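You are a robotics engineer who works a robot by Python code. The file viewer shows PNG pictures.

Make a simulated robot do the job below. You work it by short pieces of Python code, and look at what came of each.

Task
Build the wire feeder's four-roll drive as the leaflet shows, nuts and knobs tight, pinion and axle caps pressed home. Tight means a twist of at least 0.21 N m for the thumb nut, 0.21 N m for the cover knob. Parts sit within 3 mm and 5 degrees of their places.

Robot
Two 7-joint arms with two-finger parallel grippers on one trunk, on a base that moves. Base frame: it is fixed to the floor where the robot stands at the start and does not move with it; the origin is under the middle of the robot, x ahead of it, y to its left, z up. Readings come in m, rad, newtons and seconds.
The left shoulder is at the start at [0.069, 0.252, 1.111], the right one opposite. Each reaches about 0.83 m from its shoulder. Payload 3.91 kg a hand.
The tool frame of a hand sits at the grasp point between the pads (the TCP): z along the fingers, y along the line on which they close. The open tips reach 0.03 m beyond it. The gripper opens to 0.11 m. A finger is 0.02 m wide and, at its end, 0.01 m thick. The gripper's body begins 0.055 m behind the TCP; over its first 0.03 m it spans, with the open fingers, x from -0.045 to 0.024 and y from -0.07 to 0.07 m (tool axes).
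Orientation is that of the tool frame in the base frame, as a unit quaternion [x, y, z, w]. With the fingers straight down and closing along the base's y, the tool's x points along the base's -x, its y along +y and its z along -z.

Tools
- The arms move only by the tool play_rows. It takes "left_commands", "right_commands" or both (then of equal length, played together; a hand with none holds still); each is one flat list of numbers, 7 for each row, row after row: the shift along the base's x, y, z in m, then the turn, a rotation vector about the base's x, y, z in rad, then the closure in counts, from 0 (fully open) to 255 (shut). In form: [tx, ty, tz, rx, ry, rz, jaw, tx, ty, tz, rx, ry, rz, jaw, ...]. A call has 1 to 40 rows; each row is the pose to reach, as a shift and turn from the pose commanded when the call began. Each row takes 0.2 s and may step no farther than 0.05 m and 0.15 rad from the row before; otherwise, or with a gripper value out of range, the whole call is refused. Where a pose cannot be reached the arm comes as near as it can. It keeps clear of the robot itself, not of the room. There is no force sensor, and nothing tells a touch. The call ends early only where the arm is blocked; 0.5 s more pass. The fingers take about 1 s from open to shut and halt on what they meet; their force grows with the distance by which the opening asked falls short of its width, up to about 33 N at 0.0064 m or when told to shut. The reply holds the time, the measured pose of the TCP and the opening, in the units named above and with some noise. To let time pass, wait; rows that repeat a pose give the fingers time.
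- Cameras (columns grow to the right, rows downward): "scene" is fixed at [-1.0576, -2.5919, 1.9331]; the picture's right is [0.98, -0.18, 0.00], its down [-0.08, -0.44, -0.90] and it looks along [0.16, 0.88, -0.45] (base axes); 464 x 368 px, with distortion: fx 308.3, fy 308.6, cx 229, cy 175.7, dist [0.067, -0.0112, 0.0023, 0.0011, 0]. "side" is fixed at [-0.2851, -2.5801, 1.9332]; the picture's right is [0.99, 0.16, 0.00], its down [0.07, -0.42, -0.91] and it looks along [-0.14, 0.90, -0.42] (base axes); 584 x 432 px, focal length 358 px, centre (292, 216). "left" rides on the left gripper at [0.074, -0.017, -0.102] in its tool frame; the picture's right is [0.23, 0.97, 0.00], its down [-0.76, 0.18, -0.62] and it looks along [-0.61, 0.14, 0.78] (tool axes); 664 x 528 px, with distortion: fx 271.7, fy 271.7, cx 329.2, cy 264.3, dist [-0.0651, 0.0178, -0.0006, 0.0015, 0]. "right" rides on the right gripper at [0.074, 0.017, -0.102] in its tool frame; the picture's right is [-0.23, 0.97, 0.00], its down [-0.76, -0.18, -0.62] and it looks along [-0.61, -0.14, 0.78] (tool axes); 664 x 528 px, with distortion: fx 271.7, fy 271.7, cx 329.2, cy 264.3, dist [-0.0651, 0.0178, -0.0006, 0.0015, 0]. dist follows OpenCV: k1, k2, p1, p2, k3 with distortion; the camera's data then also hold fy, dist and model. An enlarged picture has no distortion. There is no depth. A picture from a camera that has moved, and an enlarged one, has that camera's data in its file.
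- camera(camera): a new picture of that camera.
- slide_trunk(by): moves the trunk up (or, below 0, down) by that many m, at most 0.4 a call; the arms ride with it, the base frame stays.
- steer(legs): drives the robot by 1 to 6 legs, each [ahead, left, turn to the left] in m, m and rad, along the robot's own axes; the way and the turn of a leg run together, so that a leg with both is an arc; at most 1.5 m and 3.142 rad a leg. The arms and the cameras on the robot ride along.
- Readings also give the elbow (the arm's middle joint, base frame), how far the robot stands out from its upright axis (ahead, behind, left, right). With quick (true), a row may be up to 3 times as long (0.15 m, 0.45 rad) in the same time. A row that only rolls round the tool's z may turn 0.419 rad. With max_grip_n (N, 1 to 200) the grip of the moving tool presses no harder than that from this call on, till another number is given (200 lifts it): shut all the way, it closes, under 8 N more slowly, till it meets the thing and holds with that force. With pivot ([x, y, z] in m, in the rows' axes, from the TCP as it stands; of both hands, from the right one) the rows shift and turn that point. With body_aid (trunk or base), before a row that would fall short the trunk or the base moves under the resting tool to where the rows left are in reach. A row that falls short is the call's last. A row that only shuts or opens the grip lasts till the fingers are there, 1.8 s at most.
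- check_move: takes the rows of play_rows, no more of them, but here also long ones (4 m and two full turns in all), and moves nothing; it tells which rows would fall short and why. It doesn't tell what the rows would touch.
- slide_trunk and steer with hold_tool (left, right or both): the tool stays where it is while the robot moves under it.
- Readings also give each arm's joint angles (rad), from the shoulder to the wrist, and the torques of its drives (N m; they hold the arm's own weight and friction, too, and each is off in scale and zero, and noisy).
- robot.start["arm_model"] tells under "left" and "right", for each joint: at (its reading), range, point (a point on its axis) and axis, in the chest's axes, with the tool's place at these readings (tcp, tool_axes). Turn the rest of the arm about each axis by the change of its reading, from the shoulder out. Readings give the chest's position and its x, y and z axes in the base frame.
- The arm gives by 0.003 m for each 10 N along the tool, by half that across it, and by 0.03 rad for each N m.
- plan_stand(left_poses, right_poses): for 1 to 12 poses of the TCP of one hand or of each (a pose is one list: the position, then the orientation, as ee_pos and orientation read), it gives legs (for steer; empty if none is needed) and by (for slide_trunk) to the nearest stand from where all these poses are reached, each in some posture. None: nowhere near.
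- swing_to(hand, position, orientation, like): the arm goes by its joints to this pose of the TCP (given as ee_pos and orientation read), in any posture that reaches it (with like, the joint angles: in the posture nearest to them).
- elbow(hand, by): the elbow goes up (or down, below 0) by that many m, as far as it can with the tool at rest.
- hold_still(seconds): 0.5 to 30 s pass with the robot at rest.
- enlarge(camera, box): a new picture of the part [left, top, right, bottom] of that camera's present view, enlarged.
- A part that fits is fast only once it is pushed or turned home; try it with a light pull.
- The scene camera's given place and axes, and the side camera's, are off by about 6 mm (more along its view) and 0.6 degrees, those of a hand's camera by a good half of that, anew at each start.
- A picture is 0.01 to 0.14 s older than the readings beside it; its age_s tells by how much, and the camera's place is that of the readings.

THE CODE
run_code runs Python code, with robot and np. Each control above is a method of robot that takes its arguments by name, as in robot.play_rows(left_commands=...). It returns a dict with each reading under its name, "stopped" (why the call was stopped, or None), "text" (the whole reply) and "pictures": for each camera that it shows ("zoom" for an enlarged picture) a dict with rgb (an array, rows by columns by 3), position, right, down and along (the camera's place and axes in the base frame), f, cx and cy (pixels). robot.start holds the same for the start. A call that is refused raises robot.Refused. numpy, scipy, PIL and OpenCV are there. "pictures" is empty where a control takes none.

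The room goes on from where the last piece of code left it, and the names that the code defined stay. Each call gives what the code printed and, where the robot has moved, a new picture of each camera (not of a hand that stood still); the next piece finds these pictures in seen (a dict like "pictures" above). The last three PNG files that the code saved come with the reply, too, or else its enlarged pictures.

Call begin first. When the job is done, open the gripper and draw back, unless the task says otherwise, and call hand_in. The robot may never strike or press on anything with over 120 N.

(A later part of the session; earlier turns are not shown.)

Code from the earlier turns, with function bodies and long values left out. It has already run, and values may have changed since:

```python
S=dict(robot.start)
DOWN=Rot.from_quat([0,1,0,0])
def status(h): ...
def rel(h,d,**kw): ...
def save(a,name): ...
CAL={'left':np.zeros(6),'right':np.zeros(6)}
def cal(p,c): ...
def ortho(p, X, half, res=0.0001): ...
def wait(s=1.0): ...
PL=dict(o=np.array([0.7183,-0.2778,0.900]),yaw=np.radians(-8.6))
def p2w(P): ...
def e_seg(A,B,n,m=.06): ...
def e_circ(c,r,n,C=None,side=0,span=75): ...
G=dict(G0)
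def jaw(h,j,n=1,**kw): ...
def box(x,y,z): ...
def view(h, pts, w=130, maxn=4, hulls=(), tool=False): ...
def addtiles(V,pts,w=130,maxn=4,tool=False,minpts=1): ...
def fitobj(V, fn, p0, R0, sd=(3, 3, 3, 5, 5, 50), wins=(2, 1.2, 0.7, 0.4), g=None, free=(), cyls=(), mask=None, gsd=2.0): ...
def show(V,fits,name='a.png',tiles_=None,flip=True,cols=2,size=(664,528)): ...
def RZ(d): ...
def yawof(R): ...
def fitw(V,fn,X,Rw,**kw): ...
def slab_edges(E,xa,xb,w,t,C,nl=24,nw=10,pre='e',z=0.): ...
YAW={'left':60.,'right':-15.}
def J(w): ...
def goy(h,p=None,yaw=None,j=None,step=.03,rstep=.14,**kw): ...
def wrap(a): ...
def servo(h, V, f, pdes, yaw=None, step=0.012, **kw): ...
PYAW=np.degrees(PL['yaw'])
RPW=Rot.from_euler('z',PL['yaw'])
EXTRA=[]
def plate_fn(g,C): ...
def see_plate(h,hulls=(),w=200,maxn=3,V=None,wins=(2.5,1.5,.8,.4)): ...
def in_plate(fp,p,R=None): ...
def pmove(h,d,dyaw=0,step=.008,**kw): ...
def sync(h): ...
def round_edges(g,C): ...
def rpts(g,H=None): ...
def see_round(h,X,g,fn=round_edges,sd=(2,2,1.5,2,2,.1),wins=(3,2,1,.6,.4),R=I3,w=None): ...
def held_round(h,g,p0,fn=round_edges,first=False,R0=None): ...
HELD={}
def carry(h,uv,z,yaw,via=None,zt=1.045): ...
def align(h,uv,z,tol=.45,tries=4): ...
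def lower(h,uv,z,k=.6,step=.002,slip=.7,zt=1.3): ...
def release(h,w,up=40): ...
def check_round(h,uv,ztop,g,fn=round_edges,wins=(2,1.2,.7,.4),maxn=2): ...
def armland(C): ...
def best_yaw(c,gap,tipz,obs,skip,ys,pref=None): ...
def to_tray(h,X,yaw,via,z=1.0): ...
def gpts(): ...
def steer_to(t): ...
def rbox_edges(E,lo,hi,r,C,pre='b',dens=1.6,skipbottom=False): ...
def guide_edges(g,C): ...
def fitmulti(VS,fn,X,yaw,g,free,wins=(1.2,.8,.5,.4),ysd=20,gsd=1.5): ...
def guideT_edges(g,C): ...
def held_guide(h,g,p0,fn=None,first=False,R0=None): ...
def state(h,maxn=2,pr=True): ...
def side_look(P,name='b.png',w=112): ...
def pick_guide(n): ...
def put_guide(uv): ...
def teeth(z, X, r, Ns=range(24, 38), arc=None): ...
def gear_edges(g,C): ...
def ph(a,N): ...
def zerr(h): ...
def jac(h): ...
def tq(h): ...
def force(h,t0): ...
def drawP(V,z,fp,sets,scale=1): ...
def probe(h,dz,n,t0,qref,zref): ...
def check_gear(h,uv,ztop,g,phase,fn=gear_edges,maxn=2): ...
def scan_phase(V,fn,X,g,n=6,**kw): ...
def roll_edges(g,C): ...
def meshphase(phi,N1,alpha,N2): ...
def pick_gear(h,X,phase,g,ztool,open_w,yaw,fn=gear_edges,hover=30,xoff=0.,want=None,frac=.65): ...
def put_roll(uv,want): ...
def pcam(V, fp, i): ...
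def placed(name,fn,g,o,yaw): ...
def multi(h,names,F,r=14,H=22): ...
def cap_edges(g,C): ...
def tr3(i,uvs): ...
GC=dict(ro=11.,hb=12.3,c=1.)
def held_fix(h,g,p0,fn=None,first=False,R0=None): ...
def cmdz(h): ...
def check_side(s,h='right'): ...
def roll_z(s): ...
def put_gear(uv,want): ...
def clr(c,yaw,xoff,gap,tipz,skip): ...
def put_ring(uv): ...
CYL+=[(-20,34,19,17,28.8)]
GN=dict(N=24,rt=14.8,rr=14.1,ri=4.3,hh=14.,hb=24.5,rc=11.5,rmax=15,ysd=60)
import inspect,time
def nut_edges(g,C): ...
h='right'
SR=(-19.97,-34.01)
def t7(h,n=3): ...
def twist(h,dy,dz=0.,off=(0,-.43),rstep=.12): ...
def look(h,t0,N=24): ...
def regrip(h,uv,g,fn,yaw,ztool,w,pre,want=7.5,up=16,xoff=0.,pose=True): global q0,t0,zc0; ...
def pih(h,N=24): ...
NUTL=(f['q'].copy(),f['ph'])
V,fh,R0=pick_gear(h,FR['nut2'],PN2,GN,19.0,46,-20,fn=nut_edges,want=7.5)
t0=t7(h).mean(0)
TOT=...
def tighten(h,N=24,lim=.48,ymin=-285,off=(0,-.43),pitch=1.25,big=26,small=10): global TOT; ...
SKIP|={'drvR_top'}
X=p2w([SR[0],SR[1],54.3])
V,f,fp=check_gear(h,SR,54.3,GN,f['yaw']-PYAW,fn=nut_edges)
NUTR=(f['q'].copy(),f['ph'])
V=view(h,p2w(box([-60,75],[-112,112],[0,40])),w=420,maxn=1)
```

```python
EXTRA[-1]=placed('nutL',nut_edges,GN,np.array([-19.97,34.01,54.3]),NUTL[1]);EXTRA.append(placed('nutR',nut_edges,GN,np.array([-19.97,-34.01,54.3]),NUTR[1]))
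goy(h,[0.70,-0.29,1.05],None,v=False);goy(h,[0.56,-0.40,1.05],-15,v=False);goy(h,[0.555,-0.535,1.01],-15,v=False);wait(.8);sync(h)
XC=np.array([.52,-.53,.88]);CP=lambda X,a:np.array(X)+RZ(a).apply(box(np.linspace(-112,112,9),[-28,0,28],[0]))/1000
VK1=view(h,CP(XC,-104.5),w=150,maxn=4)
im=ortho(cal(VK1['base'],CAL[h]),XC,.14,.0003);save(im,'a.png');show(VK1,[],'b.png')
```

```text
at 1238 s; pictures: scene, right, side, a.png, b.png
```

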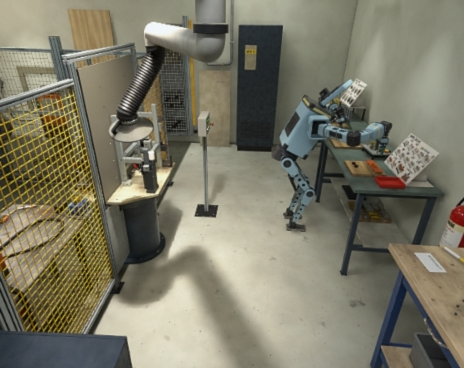

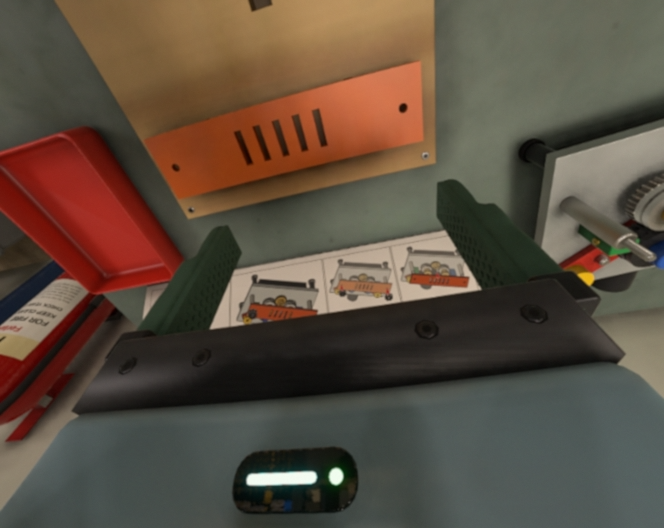

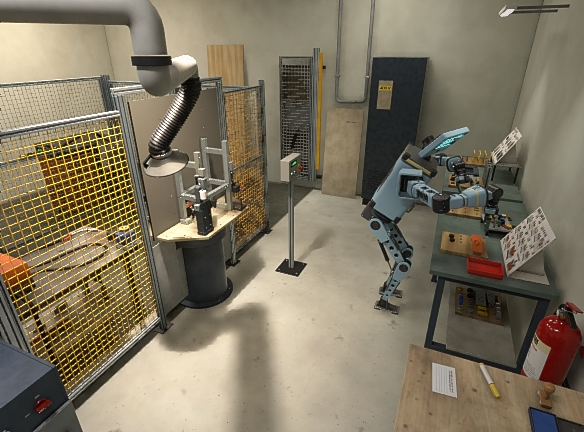

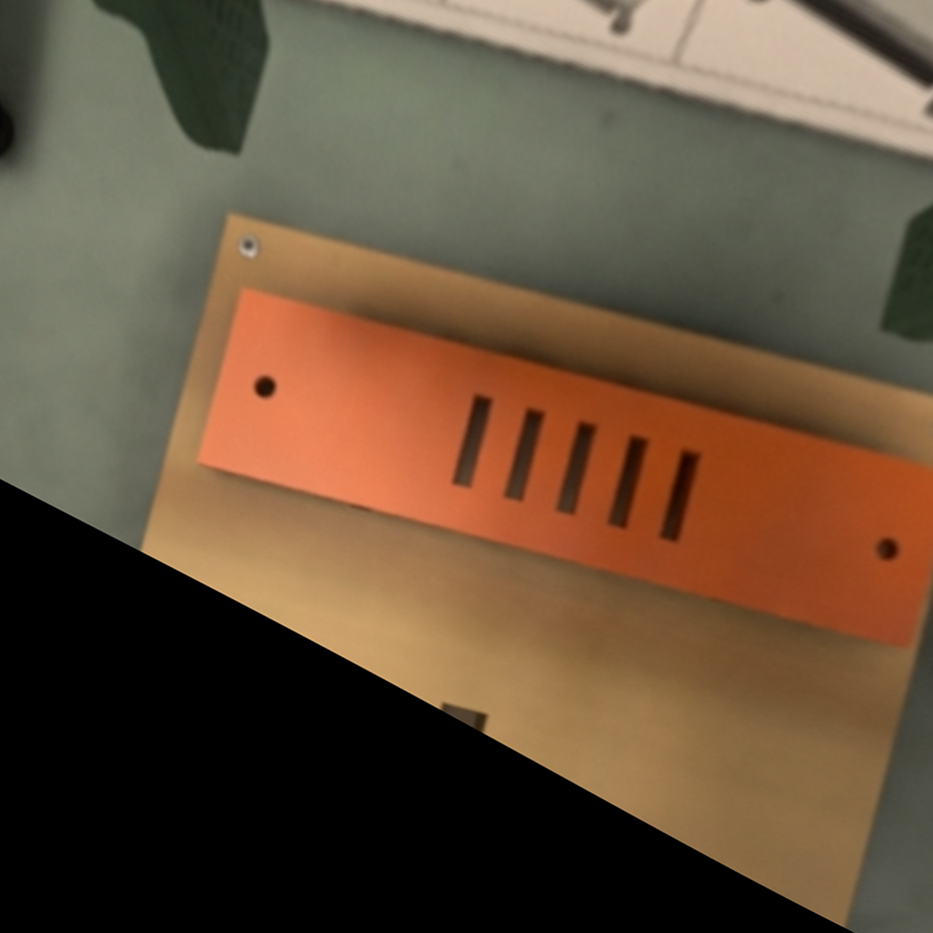

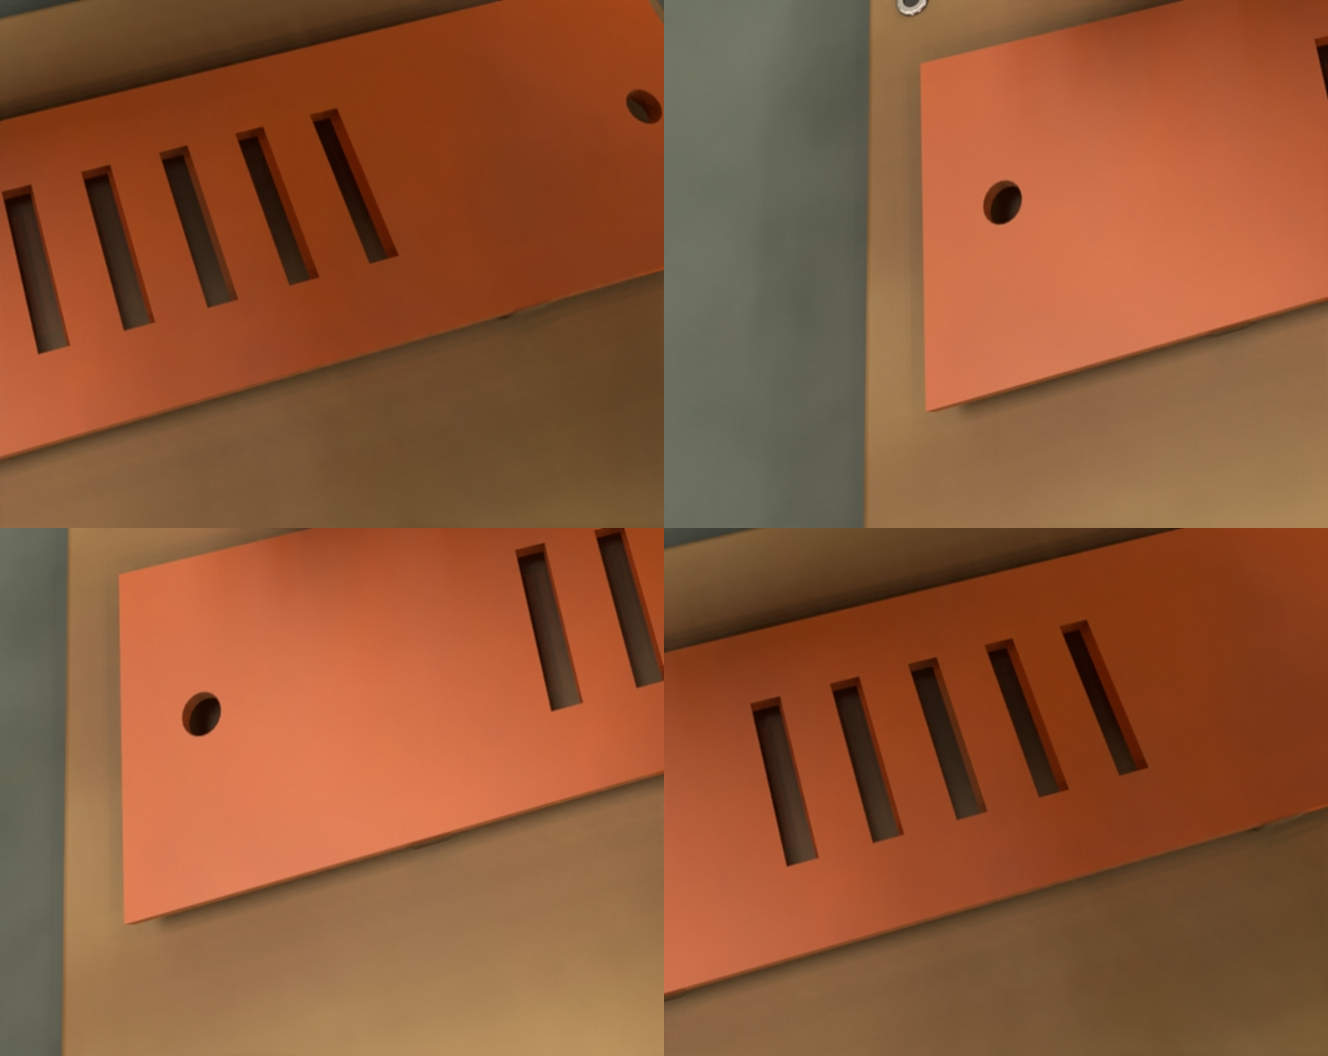

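```python
def cover_edges(g,C):
    E={};L,W,t=g['L'],g['W'],g['t']
    slab_edges(E,-L,L,W,t,C,nl=48,nw=14)
    for s in(-1,1):
        E['h%d'%s]=e_circ([s*g['hx'],g['hy'],0],g['hr'],12,C,1,80)
        for k in range(-2,3):
            x=k*g['sp']+g['sx']
            # only the near (occluding) top edges of the slots are sharp and unambiguous
            xe=x+s*g['sw'];P,T=e_seg([xe,-g['sl'],0],[xe,g['sl'],0],6,.12);E['s%d%d'%(k,s)]=(P if s*(C[0]-xe)>0 else P*0+C+[0,0,1e3],T)
            P,T=e_seg([x-g['sw'],s*g['sl'],0],[x+g['sw'],s*g['sl'],0],2,.3);E['t%d%d'%(k,s)]=(P if s*C[1]>g['sl'] else P*0+C+[0,0,1e3],T)
    return E
GK=dict(L=110,W=27,t=4,hx=96,hy=0,hr=3.4,sp=16,sx=0,sw=3,sl=14)
XC=np.array([.5196,-.5628,.8809])
VK1=view(h,CP(XC,75.4),w=150,maxn=4)
goy(h,[0.50,-0.545,1.0],-15,v=False);wait(.8);sync(h);VK2=view(h,CP(XC,75.4),w=150,maxn=4)
goy(h,[0.518,-0.57,1.0],-104.6,v=False);wait(.8);sync(h);VK3=view(h,CP(XC,75.4),w=170,maxn=4)
XC,YC,GK2,fs=fitmulti([VK1,VK2,VK3],cover_edges,XC,75.4,GK,['L','W','t','hy','hr','sp','sx','sw','sl'],wins=(2,1.2,.8,.5,.4))
show(VK2,[fs[1]],'a.png');show(VK3,[fs[2]],'b.png')
```

```text
X [ 0.5199 -0.5617  0.8807] yaw 75.44 {'L': (111.54, 0.15), 'W': (27.07, 0.04), 't': (5.88, 0.28), 'hy': (0.01, 0.07), 'hr': (3.31, 0.07), 'sp': (16.01, 0.03), 'sx': (-0.05, 0.08), 'sw': (2.93, 0.07), 'sl': (13.94, 0.05)} [(157, 157), (157, 157), (144, 148)]
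at 1243 s; pictures: scene, right, side, a.png, b.png
```

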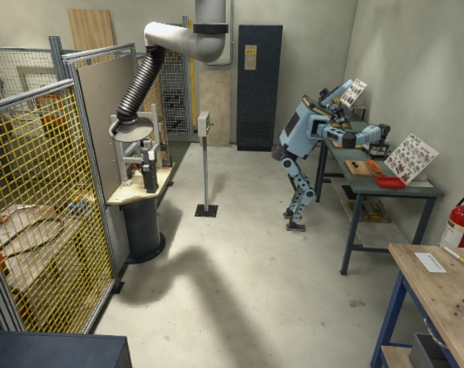

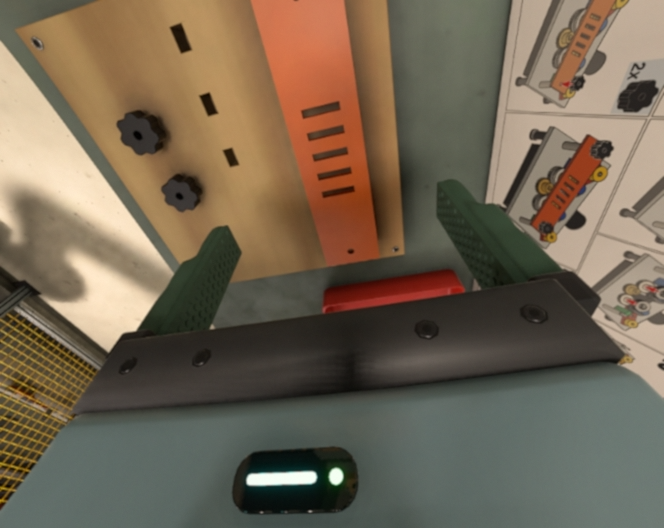

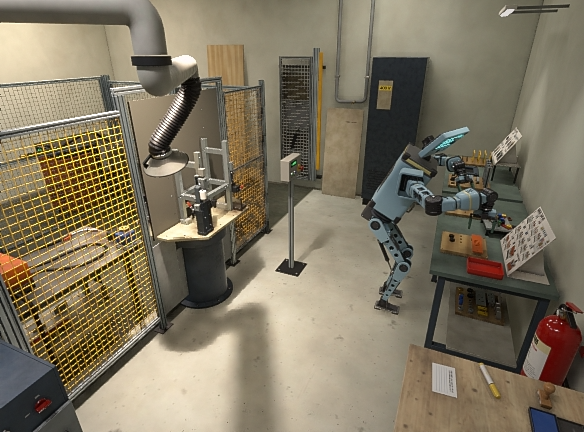

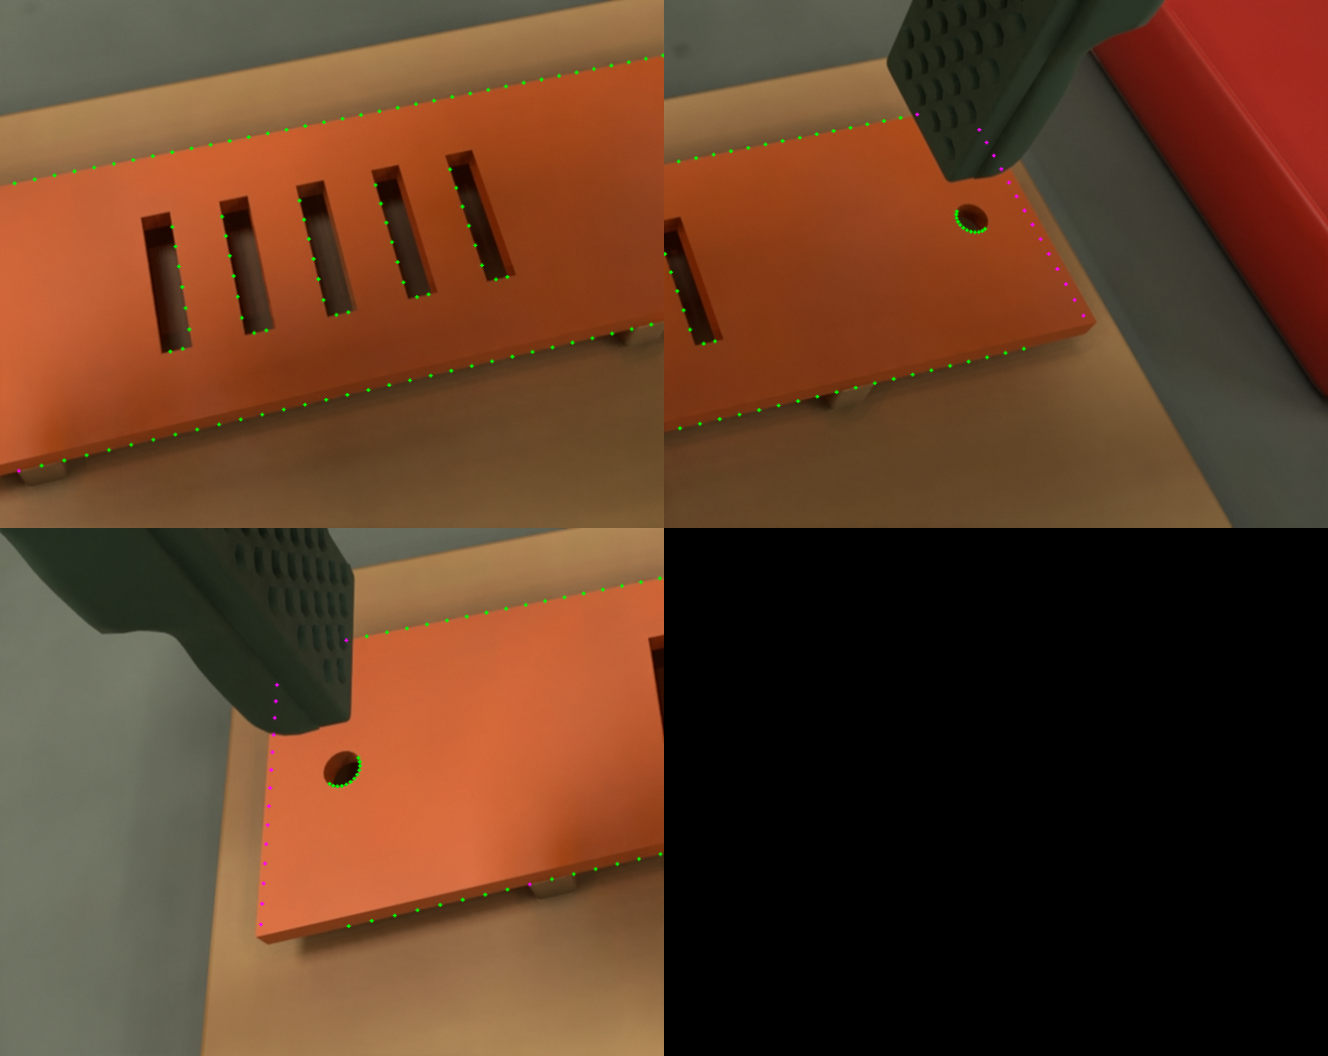

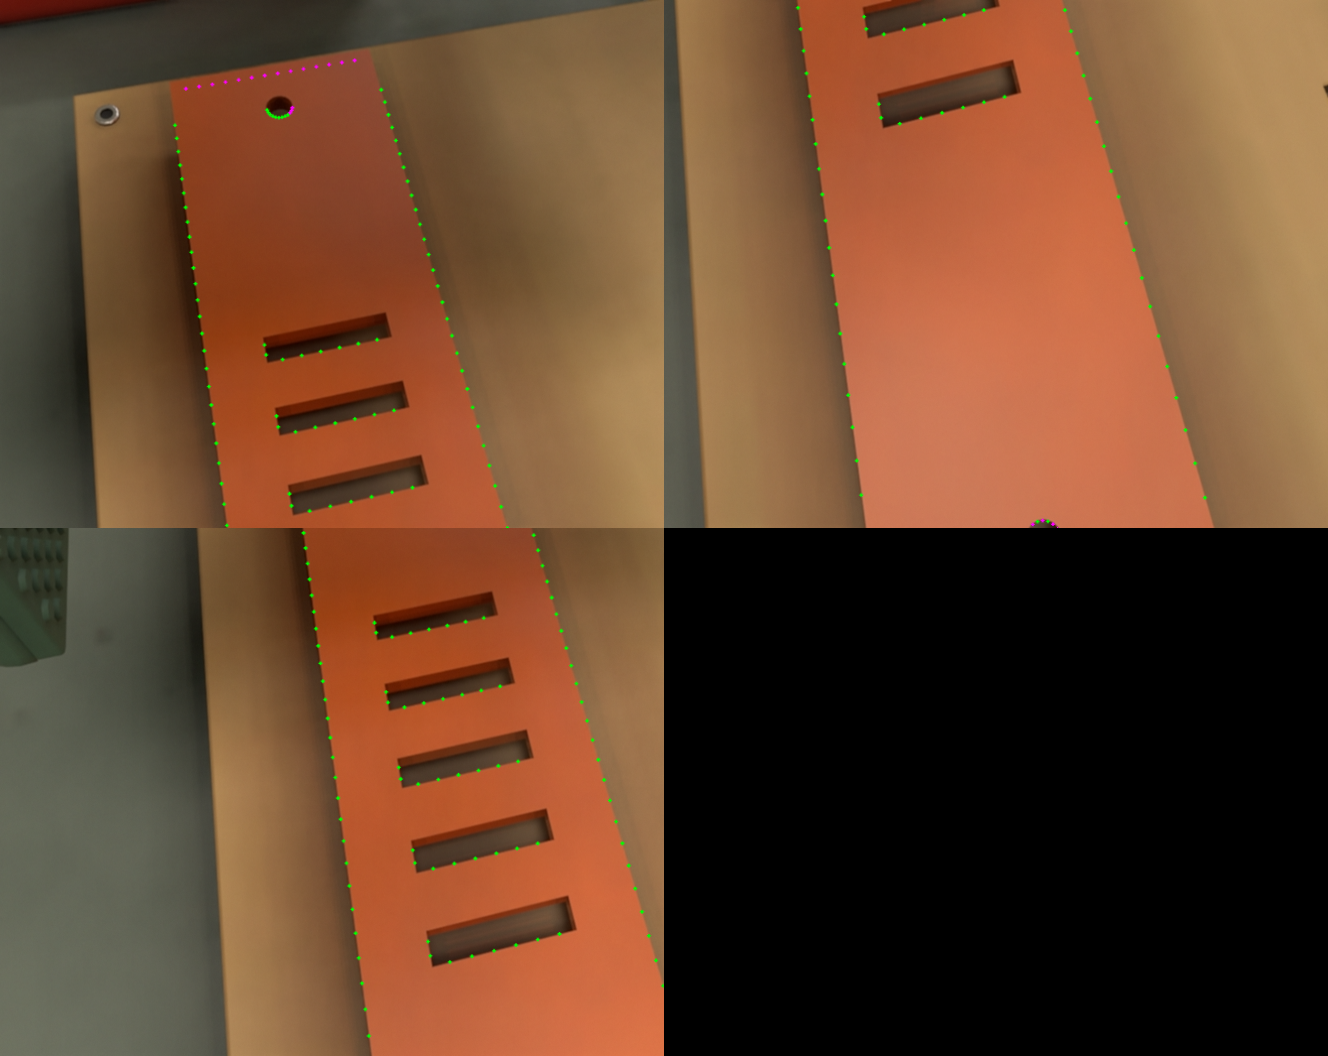

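```python
_s=inspect.getsource(cover_edges).replace("slab_edges(E,-L,L,","slab_edges(E,L,-L,");exec(_s)
GK.update(L=112,t=6,hr=3.3)
XC,YC,GK2,fs=fitmulti([VK1,VK2,VK3],cover_edges,XC,YC,GK,['L','W','t','hx','hr','sw','sl'],wins=(1.2,.8,.5,.4))
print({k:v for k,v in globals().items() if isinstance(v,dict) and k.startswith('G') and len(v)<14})
goy(h,[0.53,-0.55,1.05],None,v=False);goy(h,[0.58,-0.38,1.05],None,v=False);goy(h,p2w([-30,8,150]),PYAW-90,J(56),v=False)
goy(h,p2w([-30,8,113]),PYAW-90,step=.015,v=False);wait(.8);sync(h);print(status(h))
VP,fp=see_plate(h,maxn=6,w=170);print(fp['n'],fp['x'].round(2),fp['sd'].round(2));show(VP,[fp],cols=3,size=(500,398))
```

```text
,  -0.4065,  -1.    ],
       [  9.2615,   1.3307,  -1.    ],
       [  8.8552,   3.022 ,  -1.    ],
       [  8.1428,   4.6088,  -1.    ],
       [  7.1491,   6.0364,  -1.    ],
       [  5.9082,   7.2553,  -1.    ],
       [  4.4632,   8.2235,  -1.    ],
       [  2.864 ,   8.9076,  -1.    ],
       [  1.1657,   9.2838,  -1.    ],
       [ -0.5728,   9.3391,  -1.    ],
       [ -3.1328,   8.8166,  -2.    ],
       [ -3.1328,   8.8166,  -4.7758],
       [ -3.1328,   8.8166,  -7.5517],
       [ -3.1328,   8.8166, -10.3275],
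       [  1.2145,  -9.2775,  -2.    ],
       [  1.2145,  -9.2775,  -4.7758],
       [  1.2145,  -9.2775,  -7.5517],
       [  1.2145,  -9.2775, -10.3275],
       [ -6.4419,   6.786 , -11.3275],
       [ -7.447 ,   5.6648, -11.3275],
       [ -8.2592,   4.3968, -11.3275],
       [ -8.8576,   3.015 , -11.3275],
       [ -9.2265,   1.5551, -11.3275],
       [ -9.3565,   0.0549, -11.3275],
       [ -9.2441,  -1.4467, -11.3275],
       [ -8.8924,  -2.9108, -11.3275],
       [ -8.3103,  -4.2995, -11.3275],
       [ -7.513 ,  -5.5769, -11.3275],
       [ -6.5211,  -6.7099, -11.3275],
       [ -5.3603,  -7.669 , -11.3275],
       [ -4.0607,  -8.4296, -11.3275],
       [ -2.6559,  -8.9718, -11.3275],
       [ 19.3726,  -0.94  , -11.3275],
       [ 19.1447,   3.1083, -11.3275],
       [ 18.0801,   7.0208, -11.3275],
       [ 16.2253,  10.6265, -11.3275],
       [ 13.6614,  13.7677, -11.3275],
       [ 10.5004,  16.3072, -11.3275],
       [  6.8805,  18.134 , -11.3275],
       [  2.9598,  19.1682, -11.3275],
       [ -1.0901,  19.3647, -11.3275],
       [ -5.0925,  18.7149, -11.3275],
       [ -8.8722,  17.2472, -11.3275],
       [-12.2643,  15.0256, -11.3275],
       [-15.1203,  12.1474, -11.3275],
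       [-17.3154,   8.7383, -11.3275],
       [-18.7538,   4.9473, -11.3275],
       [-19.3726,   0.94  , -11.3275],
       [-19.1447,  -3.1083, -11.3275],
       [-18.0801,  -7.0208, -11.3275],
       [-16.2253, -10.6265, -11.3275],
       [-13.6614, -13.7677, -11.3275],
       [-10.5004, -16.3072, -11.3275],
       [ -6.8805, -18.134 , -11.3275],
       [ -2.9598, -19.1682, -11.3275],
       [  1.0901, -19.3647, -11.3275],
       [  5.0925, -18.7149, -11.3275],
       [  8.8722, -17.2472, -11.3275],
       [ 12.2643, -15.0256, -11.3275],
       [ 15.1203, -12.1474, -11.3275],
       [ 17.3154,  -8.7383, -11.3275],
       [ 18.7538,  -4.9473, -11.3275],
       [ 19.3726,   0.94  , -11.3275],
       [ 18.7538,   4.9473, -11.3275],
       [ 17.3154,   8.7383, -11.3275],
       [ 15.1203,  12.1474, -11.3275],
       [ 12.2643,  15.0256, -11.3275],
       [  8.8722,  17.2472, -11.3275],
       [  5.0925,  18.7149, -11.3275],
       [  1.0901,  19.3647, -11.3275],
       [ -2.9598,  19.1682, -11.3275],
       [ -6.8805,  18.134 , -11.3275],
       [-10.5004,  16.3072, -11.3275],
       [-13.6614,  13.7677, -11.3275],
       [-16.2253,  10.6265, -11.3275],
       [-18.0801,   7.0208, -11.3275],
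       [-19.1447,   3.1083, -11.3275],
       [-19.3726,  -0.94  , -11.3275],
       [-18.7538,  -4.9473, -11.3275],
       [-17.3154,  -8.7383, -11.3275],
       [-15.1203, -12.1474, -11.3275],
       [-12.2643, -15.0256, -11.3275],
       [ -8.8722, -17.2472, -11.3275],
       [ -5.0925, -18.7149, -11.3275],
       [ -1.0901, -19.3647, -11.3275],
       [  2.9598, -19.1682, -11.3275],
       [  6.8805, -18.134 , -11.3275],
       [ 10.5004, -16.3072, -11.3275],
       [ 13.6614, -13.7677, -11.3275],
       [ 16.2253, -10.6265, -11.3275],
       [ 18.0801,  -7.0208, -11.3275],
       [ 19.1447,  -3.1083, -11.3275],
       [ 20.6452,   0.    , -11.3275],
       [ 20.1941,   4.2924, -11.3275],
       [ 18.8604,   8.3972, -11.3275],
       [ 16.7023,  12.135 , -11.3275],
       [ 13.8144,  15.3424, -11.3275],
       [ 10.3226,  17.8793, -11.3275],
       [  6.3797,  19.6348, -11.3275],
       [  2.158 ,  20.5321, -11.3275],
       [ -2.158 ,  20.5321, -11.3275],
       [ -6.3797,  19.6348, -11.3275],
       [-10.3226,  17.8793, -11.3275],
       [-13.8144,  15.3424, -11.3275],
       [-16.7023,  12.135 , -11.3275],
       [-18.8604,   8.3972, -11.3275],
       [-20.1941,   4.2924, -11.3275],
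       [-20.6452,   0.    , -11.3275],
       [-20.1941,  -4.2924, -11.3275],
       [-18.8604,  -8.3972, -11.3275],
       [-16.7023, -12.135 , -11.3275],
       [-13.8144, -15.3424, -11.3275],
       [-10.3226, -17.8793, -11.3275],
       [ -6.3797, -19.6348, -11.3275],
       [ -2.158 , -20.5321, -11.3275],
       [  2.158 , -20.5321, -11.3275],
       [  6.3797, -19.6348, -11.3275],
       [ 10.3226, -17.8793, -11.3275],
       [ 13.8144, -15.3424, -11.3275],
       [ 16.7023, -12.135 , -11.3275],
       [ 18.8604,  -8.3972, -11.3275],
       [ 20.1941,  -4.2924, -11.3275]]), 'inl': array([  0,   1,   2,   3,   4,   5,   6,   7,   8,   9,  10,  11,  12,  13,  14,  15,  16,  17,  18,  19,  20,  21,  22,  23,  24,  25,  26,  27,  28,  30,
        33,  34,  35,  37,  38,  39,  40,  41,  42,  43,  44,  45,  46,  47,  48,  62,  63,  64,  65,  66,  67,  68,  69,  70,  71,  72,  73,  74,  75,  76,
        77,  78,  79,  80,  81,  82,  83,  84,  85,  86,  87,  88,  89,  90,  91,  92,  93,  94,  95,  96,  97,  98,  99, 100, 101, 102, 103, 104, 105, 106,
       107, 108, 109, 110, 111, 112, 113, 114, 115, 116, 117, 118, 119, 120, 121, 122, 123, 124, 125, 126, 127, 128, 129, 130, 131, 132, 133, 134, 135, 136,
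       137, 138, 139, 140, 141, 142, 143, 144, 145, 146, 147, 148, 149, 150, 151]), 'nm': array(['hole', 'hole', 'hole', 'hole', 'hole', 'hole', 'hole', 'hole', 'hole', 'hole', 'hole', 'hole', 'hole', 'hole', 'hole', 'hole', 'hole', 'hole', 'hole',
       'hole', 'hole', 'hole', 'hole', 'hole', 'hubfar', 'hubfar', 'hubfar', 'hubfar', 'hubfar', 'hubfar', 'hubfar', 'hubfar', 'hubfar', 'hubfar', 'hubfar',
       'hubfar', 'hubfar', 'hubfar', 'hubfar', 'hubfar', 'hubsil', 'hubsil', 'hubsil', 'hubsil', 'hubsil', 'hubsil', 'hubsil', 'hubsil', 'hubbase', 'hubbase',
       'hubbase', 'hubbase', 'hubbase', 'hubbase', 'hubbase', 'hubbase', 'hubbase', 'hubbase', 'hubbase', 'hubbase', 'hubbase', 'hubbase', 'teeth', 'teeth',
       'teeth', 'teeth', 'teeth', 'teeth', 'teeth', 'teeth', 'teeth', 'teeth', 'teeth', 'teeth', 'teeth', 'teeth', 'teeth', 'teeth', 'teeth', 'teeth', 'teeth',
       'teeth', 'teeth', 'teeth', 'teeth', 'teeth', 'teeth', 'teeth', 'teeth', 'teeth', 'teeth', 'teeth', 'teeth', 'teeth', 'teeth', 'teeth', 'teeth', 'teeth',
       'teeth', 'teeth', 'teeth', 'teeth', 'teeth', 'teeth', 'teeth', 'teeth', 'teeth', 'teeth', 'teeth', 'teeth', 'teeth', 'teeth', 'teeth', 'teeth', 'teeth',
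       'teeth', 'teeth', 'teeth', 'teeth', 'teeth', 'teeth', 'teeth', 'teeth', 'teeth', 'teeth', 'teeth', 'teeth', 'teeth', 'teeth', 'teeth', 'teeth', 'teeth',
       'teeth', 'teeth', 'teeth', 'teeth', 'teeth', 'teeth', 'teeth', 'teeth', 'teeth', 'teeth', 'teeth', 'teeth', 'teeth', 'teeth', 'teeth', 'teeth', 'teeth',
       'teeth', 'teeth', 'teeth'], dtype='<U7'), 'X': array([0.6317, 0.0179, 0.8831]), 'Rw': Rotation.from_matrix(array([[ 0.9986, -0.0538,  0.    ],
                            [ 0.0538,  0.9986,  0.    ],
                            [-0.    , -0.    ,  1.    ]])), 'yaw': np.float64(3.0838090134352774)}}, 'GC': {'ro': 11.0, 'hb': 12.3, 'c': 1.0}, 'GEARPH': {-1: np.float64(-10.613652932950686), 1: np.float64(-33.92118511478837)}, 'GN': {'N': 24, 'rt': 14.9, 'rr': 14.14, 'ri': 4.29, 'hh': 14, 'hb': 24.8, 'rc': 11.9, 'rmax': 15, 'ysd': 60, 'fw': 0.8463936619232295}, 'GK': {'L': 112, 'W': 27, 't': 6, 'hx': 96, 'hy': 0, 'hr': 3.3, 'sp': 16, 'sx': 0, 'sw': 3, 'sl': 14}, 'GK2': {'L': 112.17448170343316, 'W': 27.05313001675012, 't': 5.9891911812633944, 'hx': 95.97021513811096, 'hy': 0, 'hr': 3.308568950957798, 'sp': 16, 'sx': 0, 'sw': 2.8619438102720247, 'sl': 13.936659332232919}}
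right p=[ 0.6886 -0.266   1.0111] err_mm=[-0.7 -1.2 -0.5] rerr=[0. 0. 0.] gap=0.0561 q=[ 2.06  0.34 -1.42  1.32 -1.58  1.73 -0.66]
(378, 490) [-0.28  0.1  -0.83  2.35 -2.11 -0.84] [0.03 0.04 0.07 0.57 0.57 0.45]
at 1249 s; pictures: scene, right, side, a.png
```

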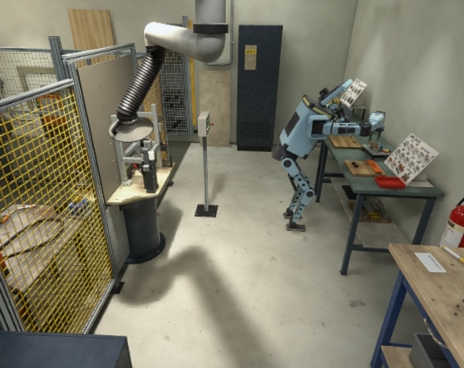

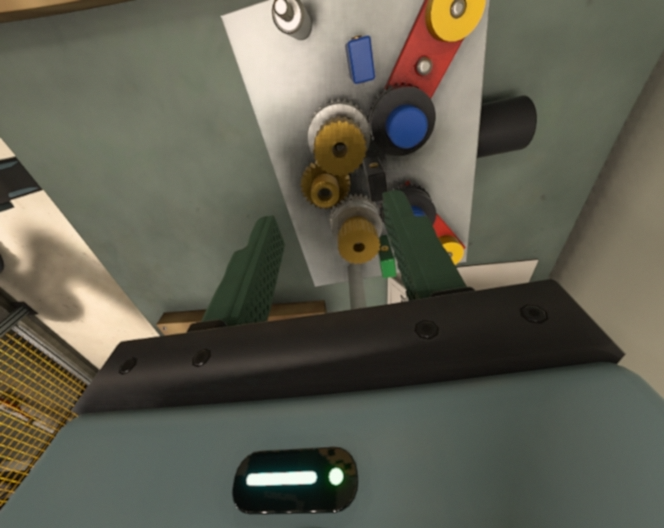

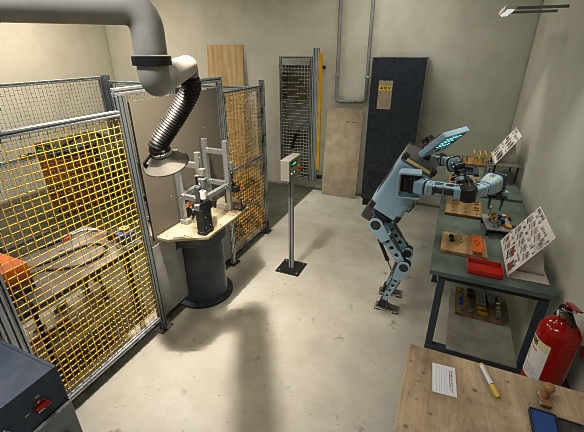

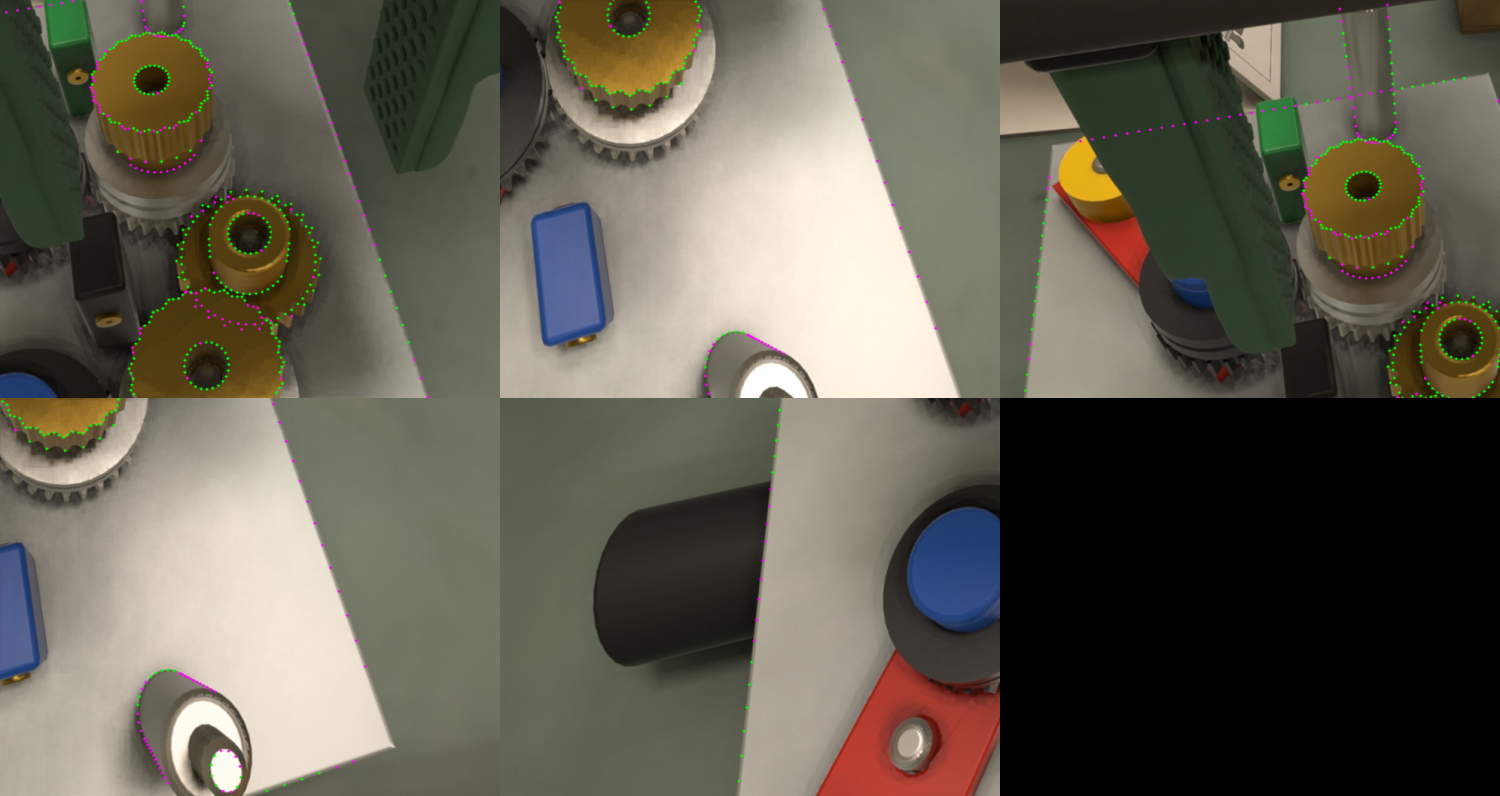

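```python
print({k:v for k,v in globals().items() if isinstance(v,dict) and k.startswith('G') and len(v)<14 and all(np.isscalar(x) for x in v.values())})
EX0=list(EXTRA);EXTRA[:]=EX0[:1]
addtiles(VP,p2w(rpts(dict(ro=14),12)+[54.4,83.2,20]),130,1);addtiles(VP,p2w(rpts(dict(ro=20),14)+[20.3,34,43]),130,1)
fp=fitw(VP,plate_fn,PL['o'],RPW,g=G,sd=(1.2,1.2,1.2,1.3,1.3,1.5),cyls=CYL,wins=(2.5,1.5,.8,.4));print(fp['n'],fp['x'].round(2),fp['sd'].round(2))
def fit_on(V,fp,fn,g,o,yaw=0,sd=(1,1,1,2,2,.1),wins=(1.5,1,.6,.4),free=()):
    f=fitobj(V,fn,fp['R'].apply(o)+fp['p'],fp['R']*RZ(yaw),g=g,sd=sd,wins=wins,free=free);q,Rq=in_plate(fp,f['p'],f['R']);f['q']=q;f['yawp']=yawof(Rq);print(q.round(2),round(f['yawp'],2),f['n'],{k:round(f['g'][k],2) for k in free});return f
fn1=fit_on(VP,fp,nut_edges,GN,[-20,34,54.3],NUTL[1],sd=(1,1,1,2,2,20));fn2=fit_on(VP,fp,nut_edges,GN,[-20,-34,54.3],NUTR[1],sd=(1,1,1,2,2,20))
fc=fit_on(VP,fp,cap_edges,GC,[20.3,34,42.7])
gb=dict(ro=13.9,ri=4.2);fb=fit_on(VP,fp,round_edges,gb,[54.4,83.2,19.4],sd=(1,1,.2,2,2,.1),free=('ro','ri'))
show(VP,[fp,fc,fb],tiles_=[0,3,5,6])
```

```text
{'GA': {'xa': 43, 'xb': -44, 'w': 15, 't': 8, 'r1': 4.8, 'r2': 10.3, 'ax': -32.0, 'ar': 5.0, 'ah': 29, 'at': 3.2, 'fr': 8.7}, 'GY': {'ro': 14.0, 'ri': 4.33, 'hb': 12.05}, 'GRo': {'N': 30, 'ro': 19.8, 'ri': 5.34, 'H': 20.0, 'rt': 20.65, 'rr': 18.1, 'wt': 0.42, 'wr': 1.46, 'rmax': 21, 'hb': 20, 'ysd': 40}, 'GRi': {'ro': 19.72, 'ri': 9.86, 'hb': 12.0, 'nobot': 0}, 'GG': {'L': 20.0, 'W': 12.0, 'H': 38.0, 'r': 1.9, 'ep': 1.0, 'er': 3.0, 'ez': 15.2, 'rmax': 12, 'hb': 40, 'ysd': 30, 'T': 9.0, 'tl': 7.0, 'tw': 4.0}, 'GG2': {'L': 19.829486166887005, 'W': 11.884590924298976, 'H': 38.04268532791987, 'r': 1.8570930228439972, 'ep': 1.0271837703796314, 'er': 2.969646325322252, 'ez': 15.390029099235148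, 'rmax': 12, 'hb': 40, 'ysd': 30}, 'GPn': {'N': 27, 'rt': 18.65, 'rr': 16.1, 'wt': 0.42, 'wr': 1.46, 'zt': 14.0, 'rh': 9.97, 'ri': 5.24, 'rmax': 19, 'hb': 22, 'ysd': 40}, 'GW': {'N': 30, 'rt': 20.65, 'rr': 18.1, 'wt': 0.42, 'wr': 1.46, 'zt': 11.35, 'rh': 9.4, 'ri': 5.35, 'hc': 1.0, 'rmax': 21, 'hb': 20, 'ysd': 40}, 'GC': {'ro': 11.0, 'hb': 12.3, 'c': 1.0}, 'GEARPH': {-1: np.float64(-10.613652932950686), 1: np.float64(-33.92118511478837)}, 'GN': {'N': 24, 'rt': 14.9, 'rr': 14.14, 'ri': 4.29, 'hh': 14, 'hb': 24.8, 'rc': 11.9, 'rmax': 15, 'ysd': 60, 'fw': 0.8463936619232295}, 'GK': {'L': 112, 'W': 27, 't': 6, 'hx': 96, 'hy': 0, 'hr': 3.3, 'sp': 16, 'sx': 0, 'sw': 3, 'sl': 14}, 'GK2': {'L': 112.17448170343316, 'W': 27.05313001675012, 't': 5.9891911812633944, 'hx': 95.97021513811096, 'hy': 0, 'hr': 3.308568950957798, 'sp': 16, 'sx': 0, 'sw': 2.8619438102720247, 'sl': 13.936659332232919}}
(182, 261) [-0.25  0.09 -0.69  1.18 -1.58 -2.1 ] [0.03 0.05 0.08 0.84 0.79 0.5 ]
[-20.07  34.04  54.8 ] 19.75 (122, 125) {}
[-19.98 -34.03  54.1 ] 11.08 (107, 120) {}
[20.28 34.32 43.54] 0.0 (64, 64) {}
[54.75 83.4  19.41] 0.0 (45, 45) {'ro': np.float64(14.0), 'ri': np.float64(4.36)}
at 1249 s; pictures: a.png
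```

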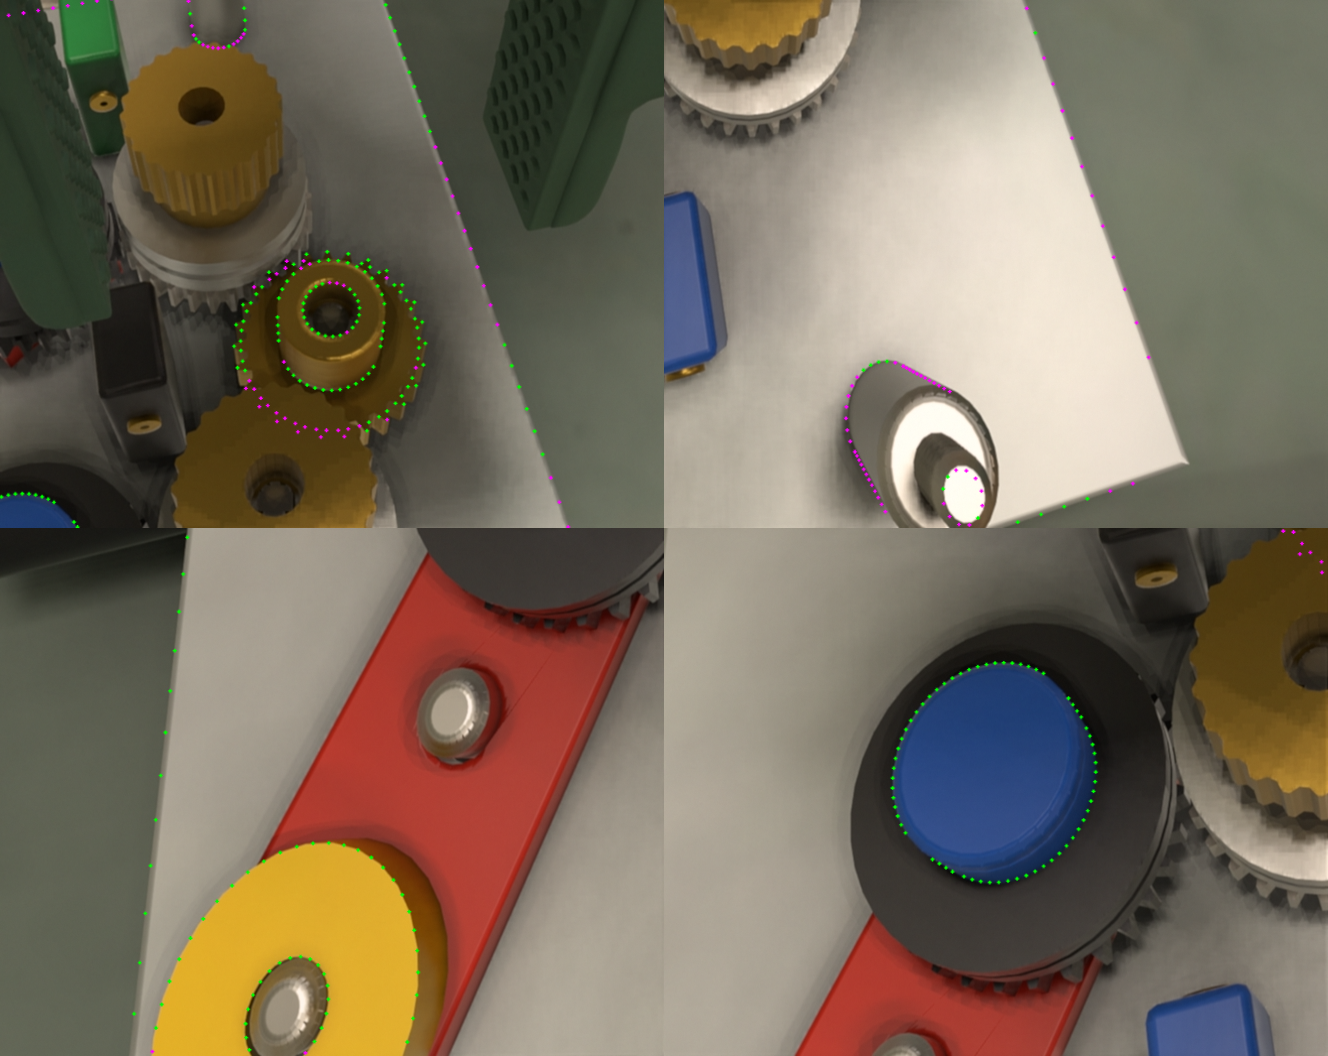

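```python
LM_COVER=[placed('capL',cap_edges,GC,fc['q'].copy(),0),placed('bshL',round_edges,fb['g'],fb['q'].copy(),0)]
EXTRA[:]=EX0+LM_COVER
GK.update(L=112.1,W=27.03,sw=2.9,sl=13.95)
goy(h,p2w([-30,8,150]),None,v=False);goy(h,[0.58,-0.38,1.05],None,v=False);goy(h,[0.53,-0.55,1.03],YC-180,J(70),v=False)
goy(h,XC+RZ(YC).apply([.008,0,.045]),YC-180,step=.02,v=False);wait(.8);sync(h)
def see_cover(h,X,yaw):
    V=view(h,np.array(X)+RZ(yaw).apply(box(np.linspace(-60,100,17),[-28,0,28],[0]))/1000,w=200,maxn=3)
    f=fitw(V,cover_edges,X,RZ(yaw),g=GK,sd=(2,2,1.5,3,3,10),wins=(2.5,1.5,.8,.4));print(f['X'],round(f['yaw'],2),f['p'].round(2),f['n'],f['sd'].round(2));return V,f
V,f=see_cover(h,XC,YC);dy=wrap(f['yaw']-180-yawof(V['tp'][1]*DOWN.inv()));print(dy)
servo(h,V,f,[-8,-.4,24],dy,v=False);wait(.7)
V,f=see_cover(h,f['X'],f['yaw']);dy=wrap(f['yaw']-180-yawof(V['tp'][1]*DOWN.inv()));print(dy)
show(V,[f])
```

```text
[ 0.5196 -0.562   0.88  ] 75.5 [-8.27  0.72 46.33] (133, 133) [0.07 0.03 0.12 2.85 2.   0.58]
0.1104235185014204
[ 0.5191 -0.562   0.8804] 75.48 [-8.43 -0.28 23.6 ] (120, 120) [0.07 0.04 0.11 2.79 1.91 0.71]
0.11039132651916361
at 1257 s; pictures: scene, right, side, a.png
```

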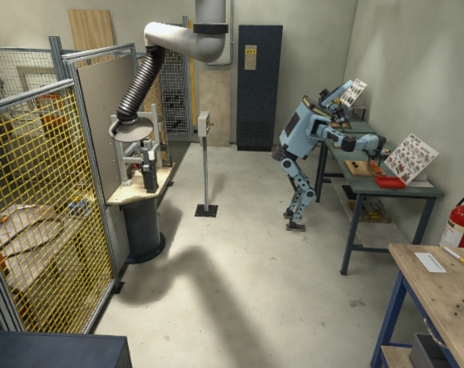

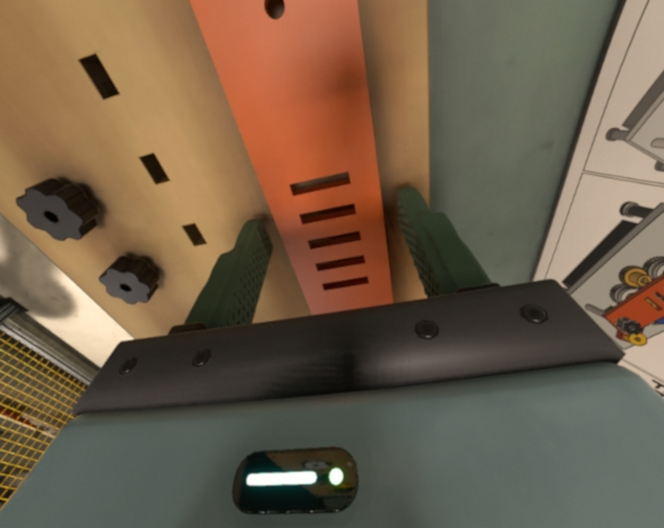

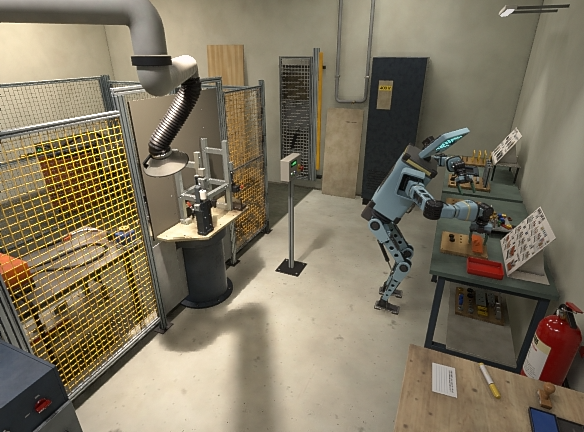

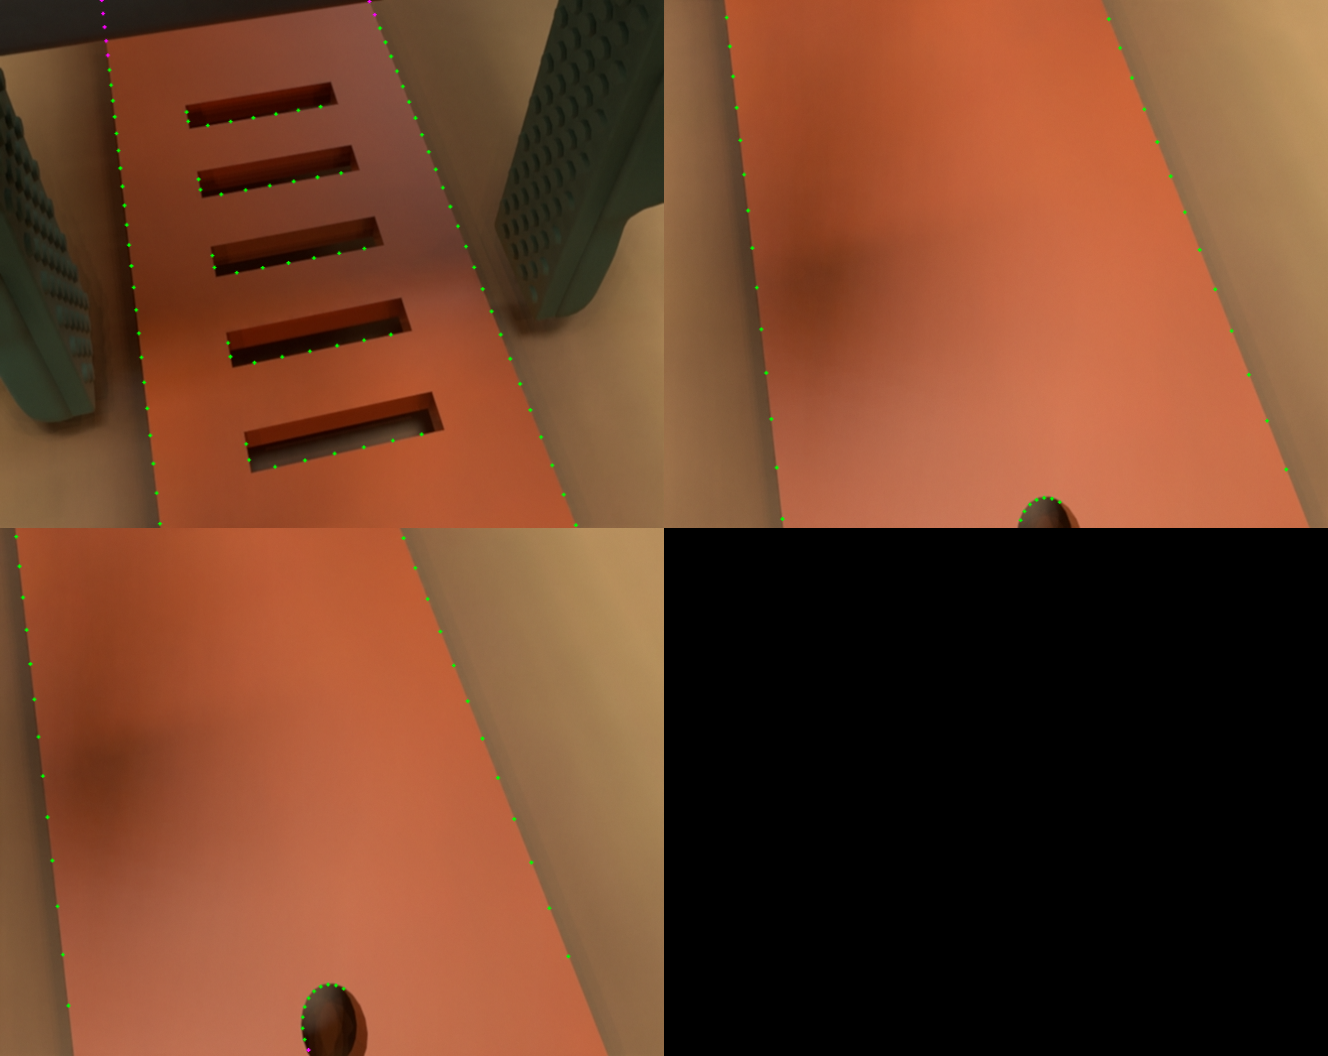

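```python
servo(h,V,f,[-11,-.4,19],dy,step=.004,v=False);wait(.4)
jaw(h,255,v=False);wait(.5);print(S['right_finger_gap'])
rel(h,[0,0,.015],step=.005,v=False);wait(.7)
RK=f['R']
def held_cover(h,g,p0,fn=None,R0=None,first=False):
    V=view(h,R0.apply(box(np.linspace(-45,99,17),[-28,0,28],[0]))+p0,w=200,maxn=2,tool=True)
    f=fitobj(V,cover_edges,p0,R0,g=g,sd=(2,1,2,10,15,10),wins=(2,1.2,.7,.4) if first else (1.5,.8,.4));f['tilt']=(f['R'].apply([0,0,1])[:2]*1000).round(1);return V,f
V,fh=held_cover(h,GK,[-11,-.4,19],R0=RK,first=True);print(S['right_finger_gap'],fh['p'].round(2),fh['tilt'],fh['n'],fh['sd'].round(2),(fh['R'].apply([1,0,0])*1000).round(1))
wait(3);V,fh=held_cover(h,GK,fh['p'],R0=fh['R']);print(S['right_finger_gap'],fh['p'].round(2),fh['tilt'],fh['n'],(fh['R'].apply([1,0,0])*1000).round(1))
show(V,[fh])
```

```text
Traceback (most recent call last):
  File "code151", line 1, in <module>
    servo(h,V,f,[-11,-.4,19],dy,step=.004,v=False);wait(.4)
                                                   ~~~~^^^^
  File "code23", line 2, in wait
    def wait(s=1.0): upd(robot.hold_still(seconds=s))
                         ~~~~~~~~~~~~~~~~^^^^^^^^^^^
Refused: 0.4 is not a number from 0.5 to 30
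at 1258 s; pictures: scene, right, side
```

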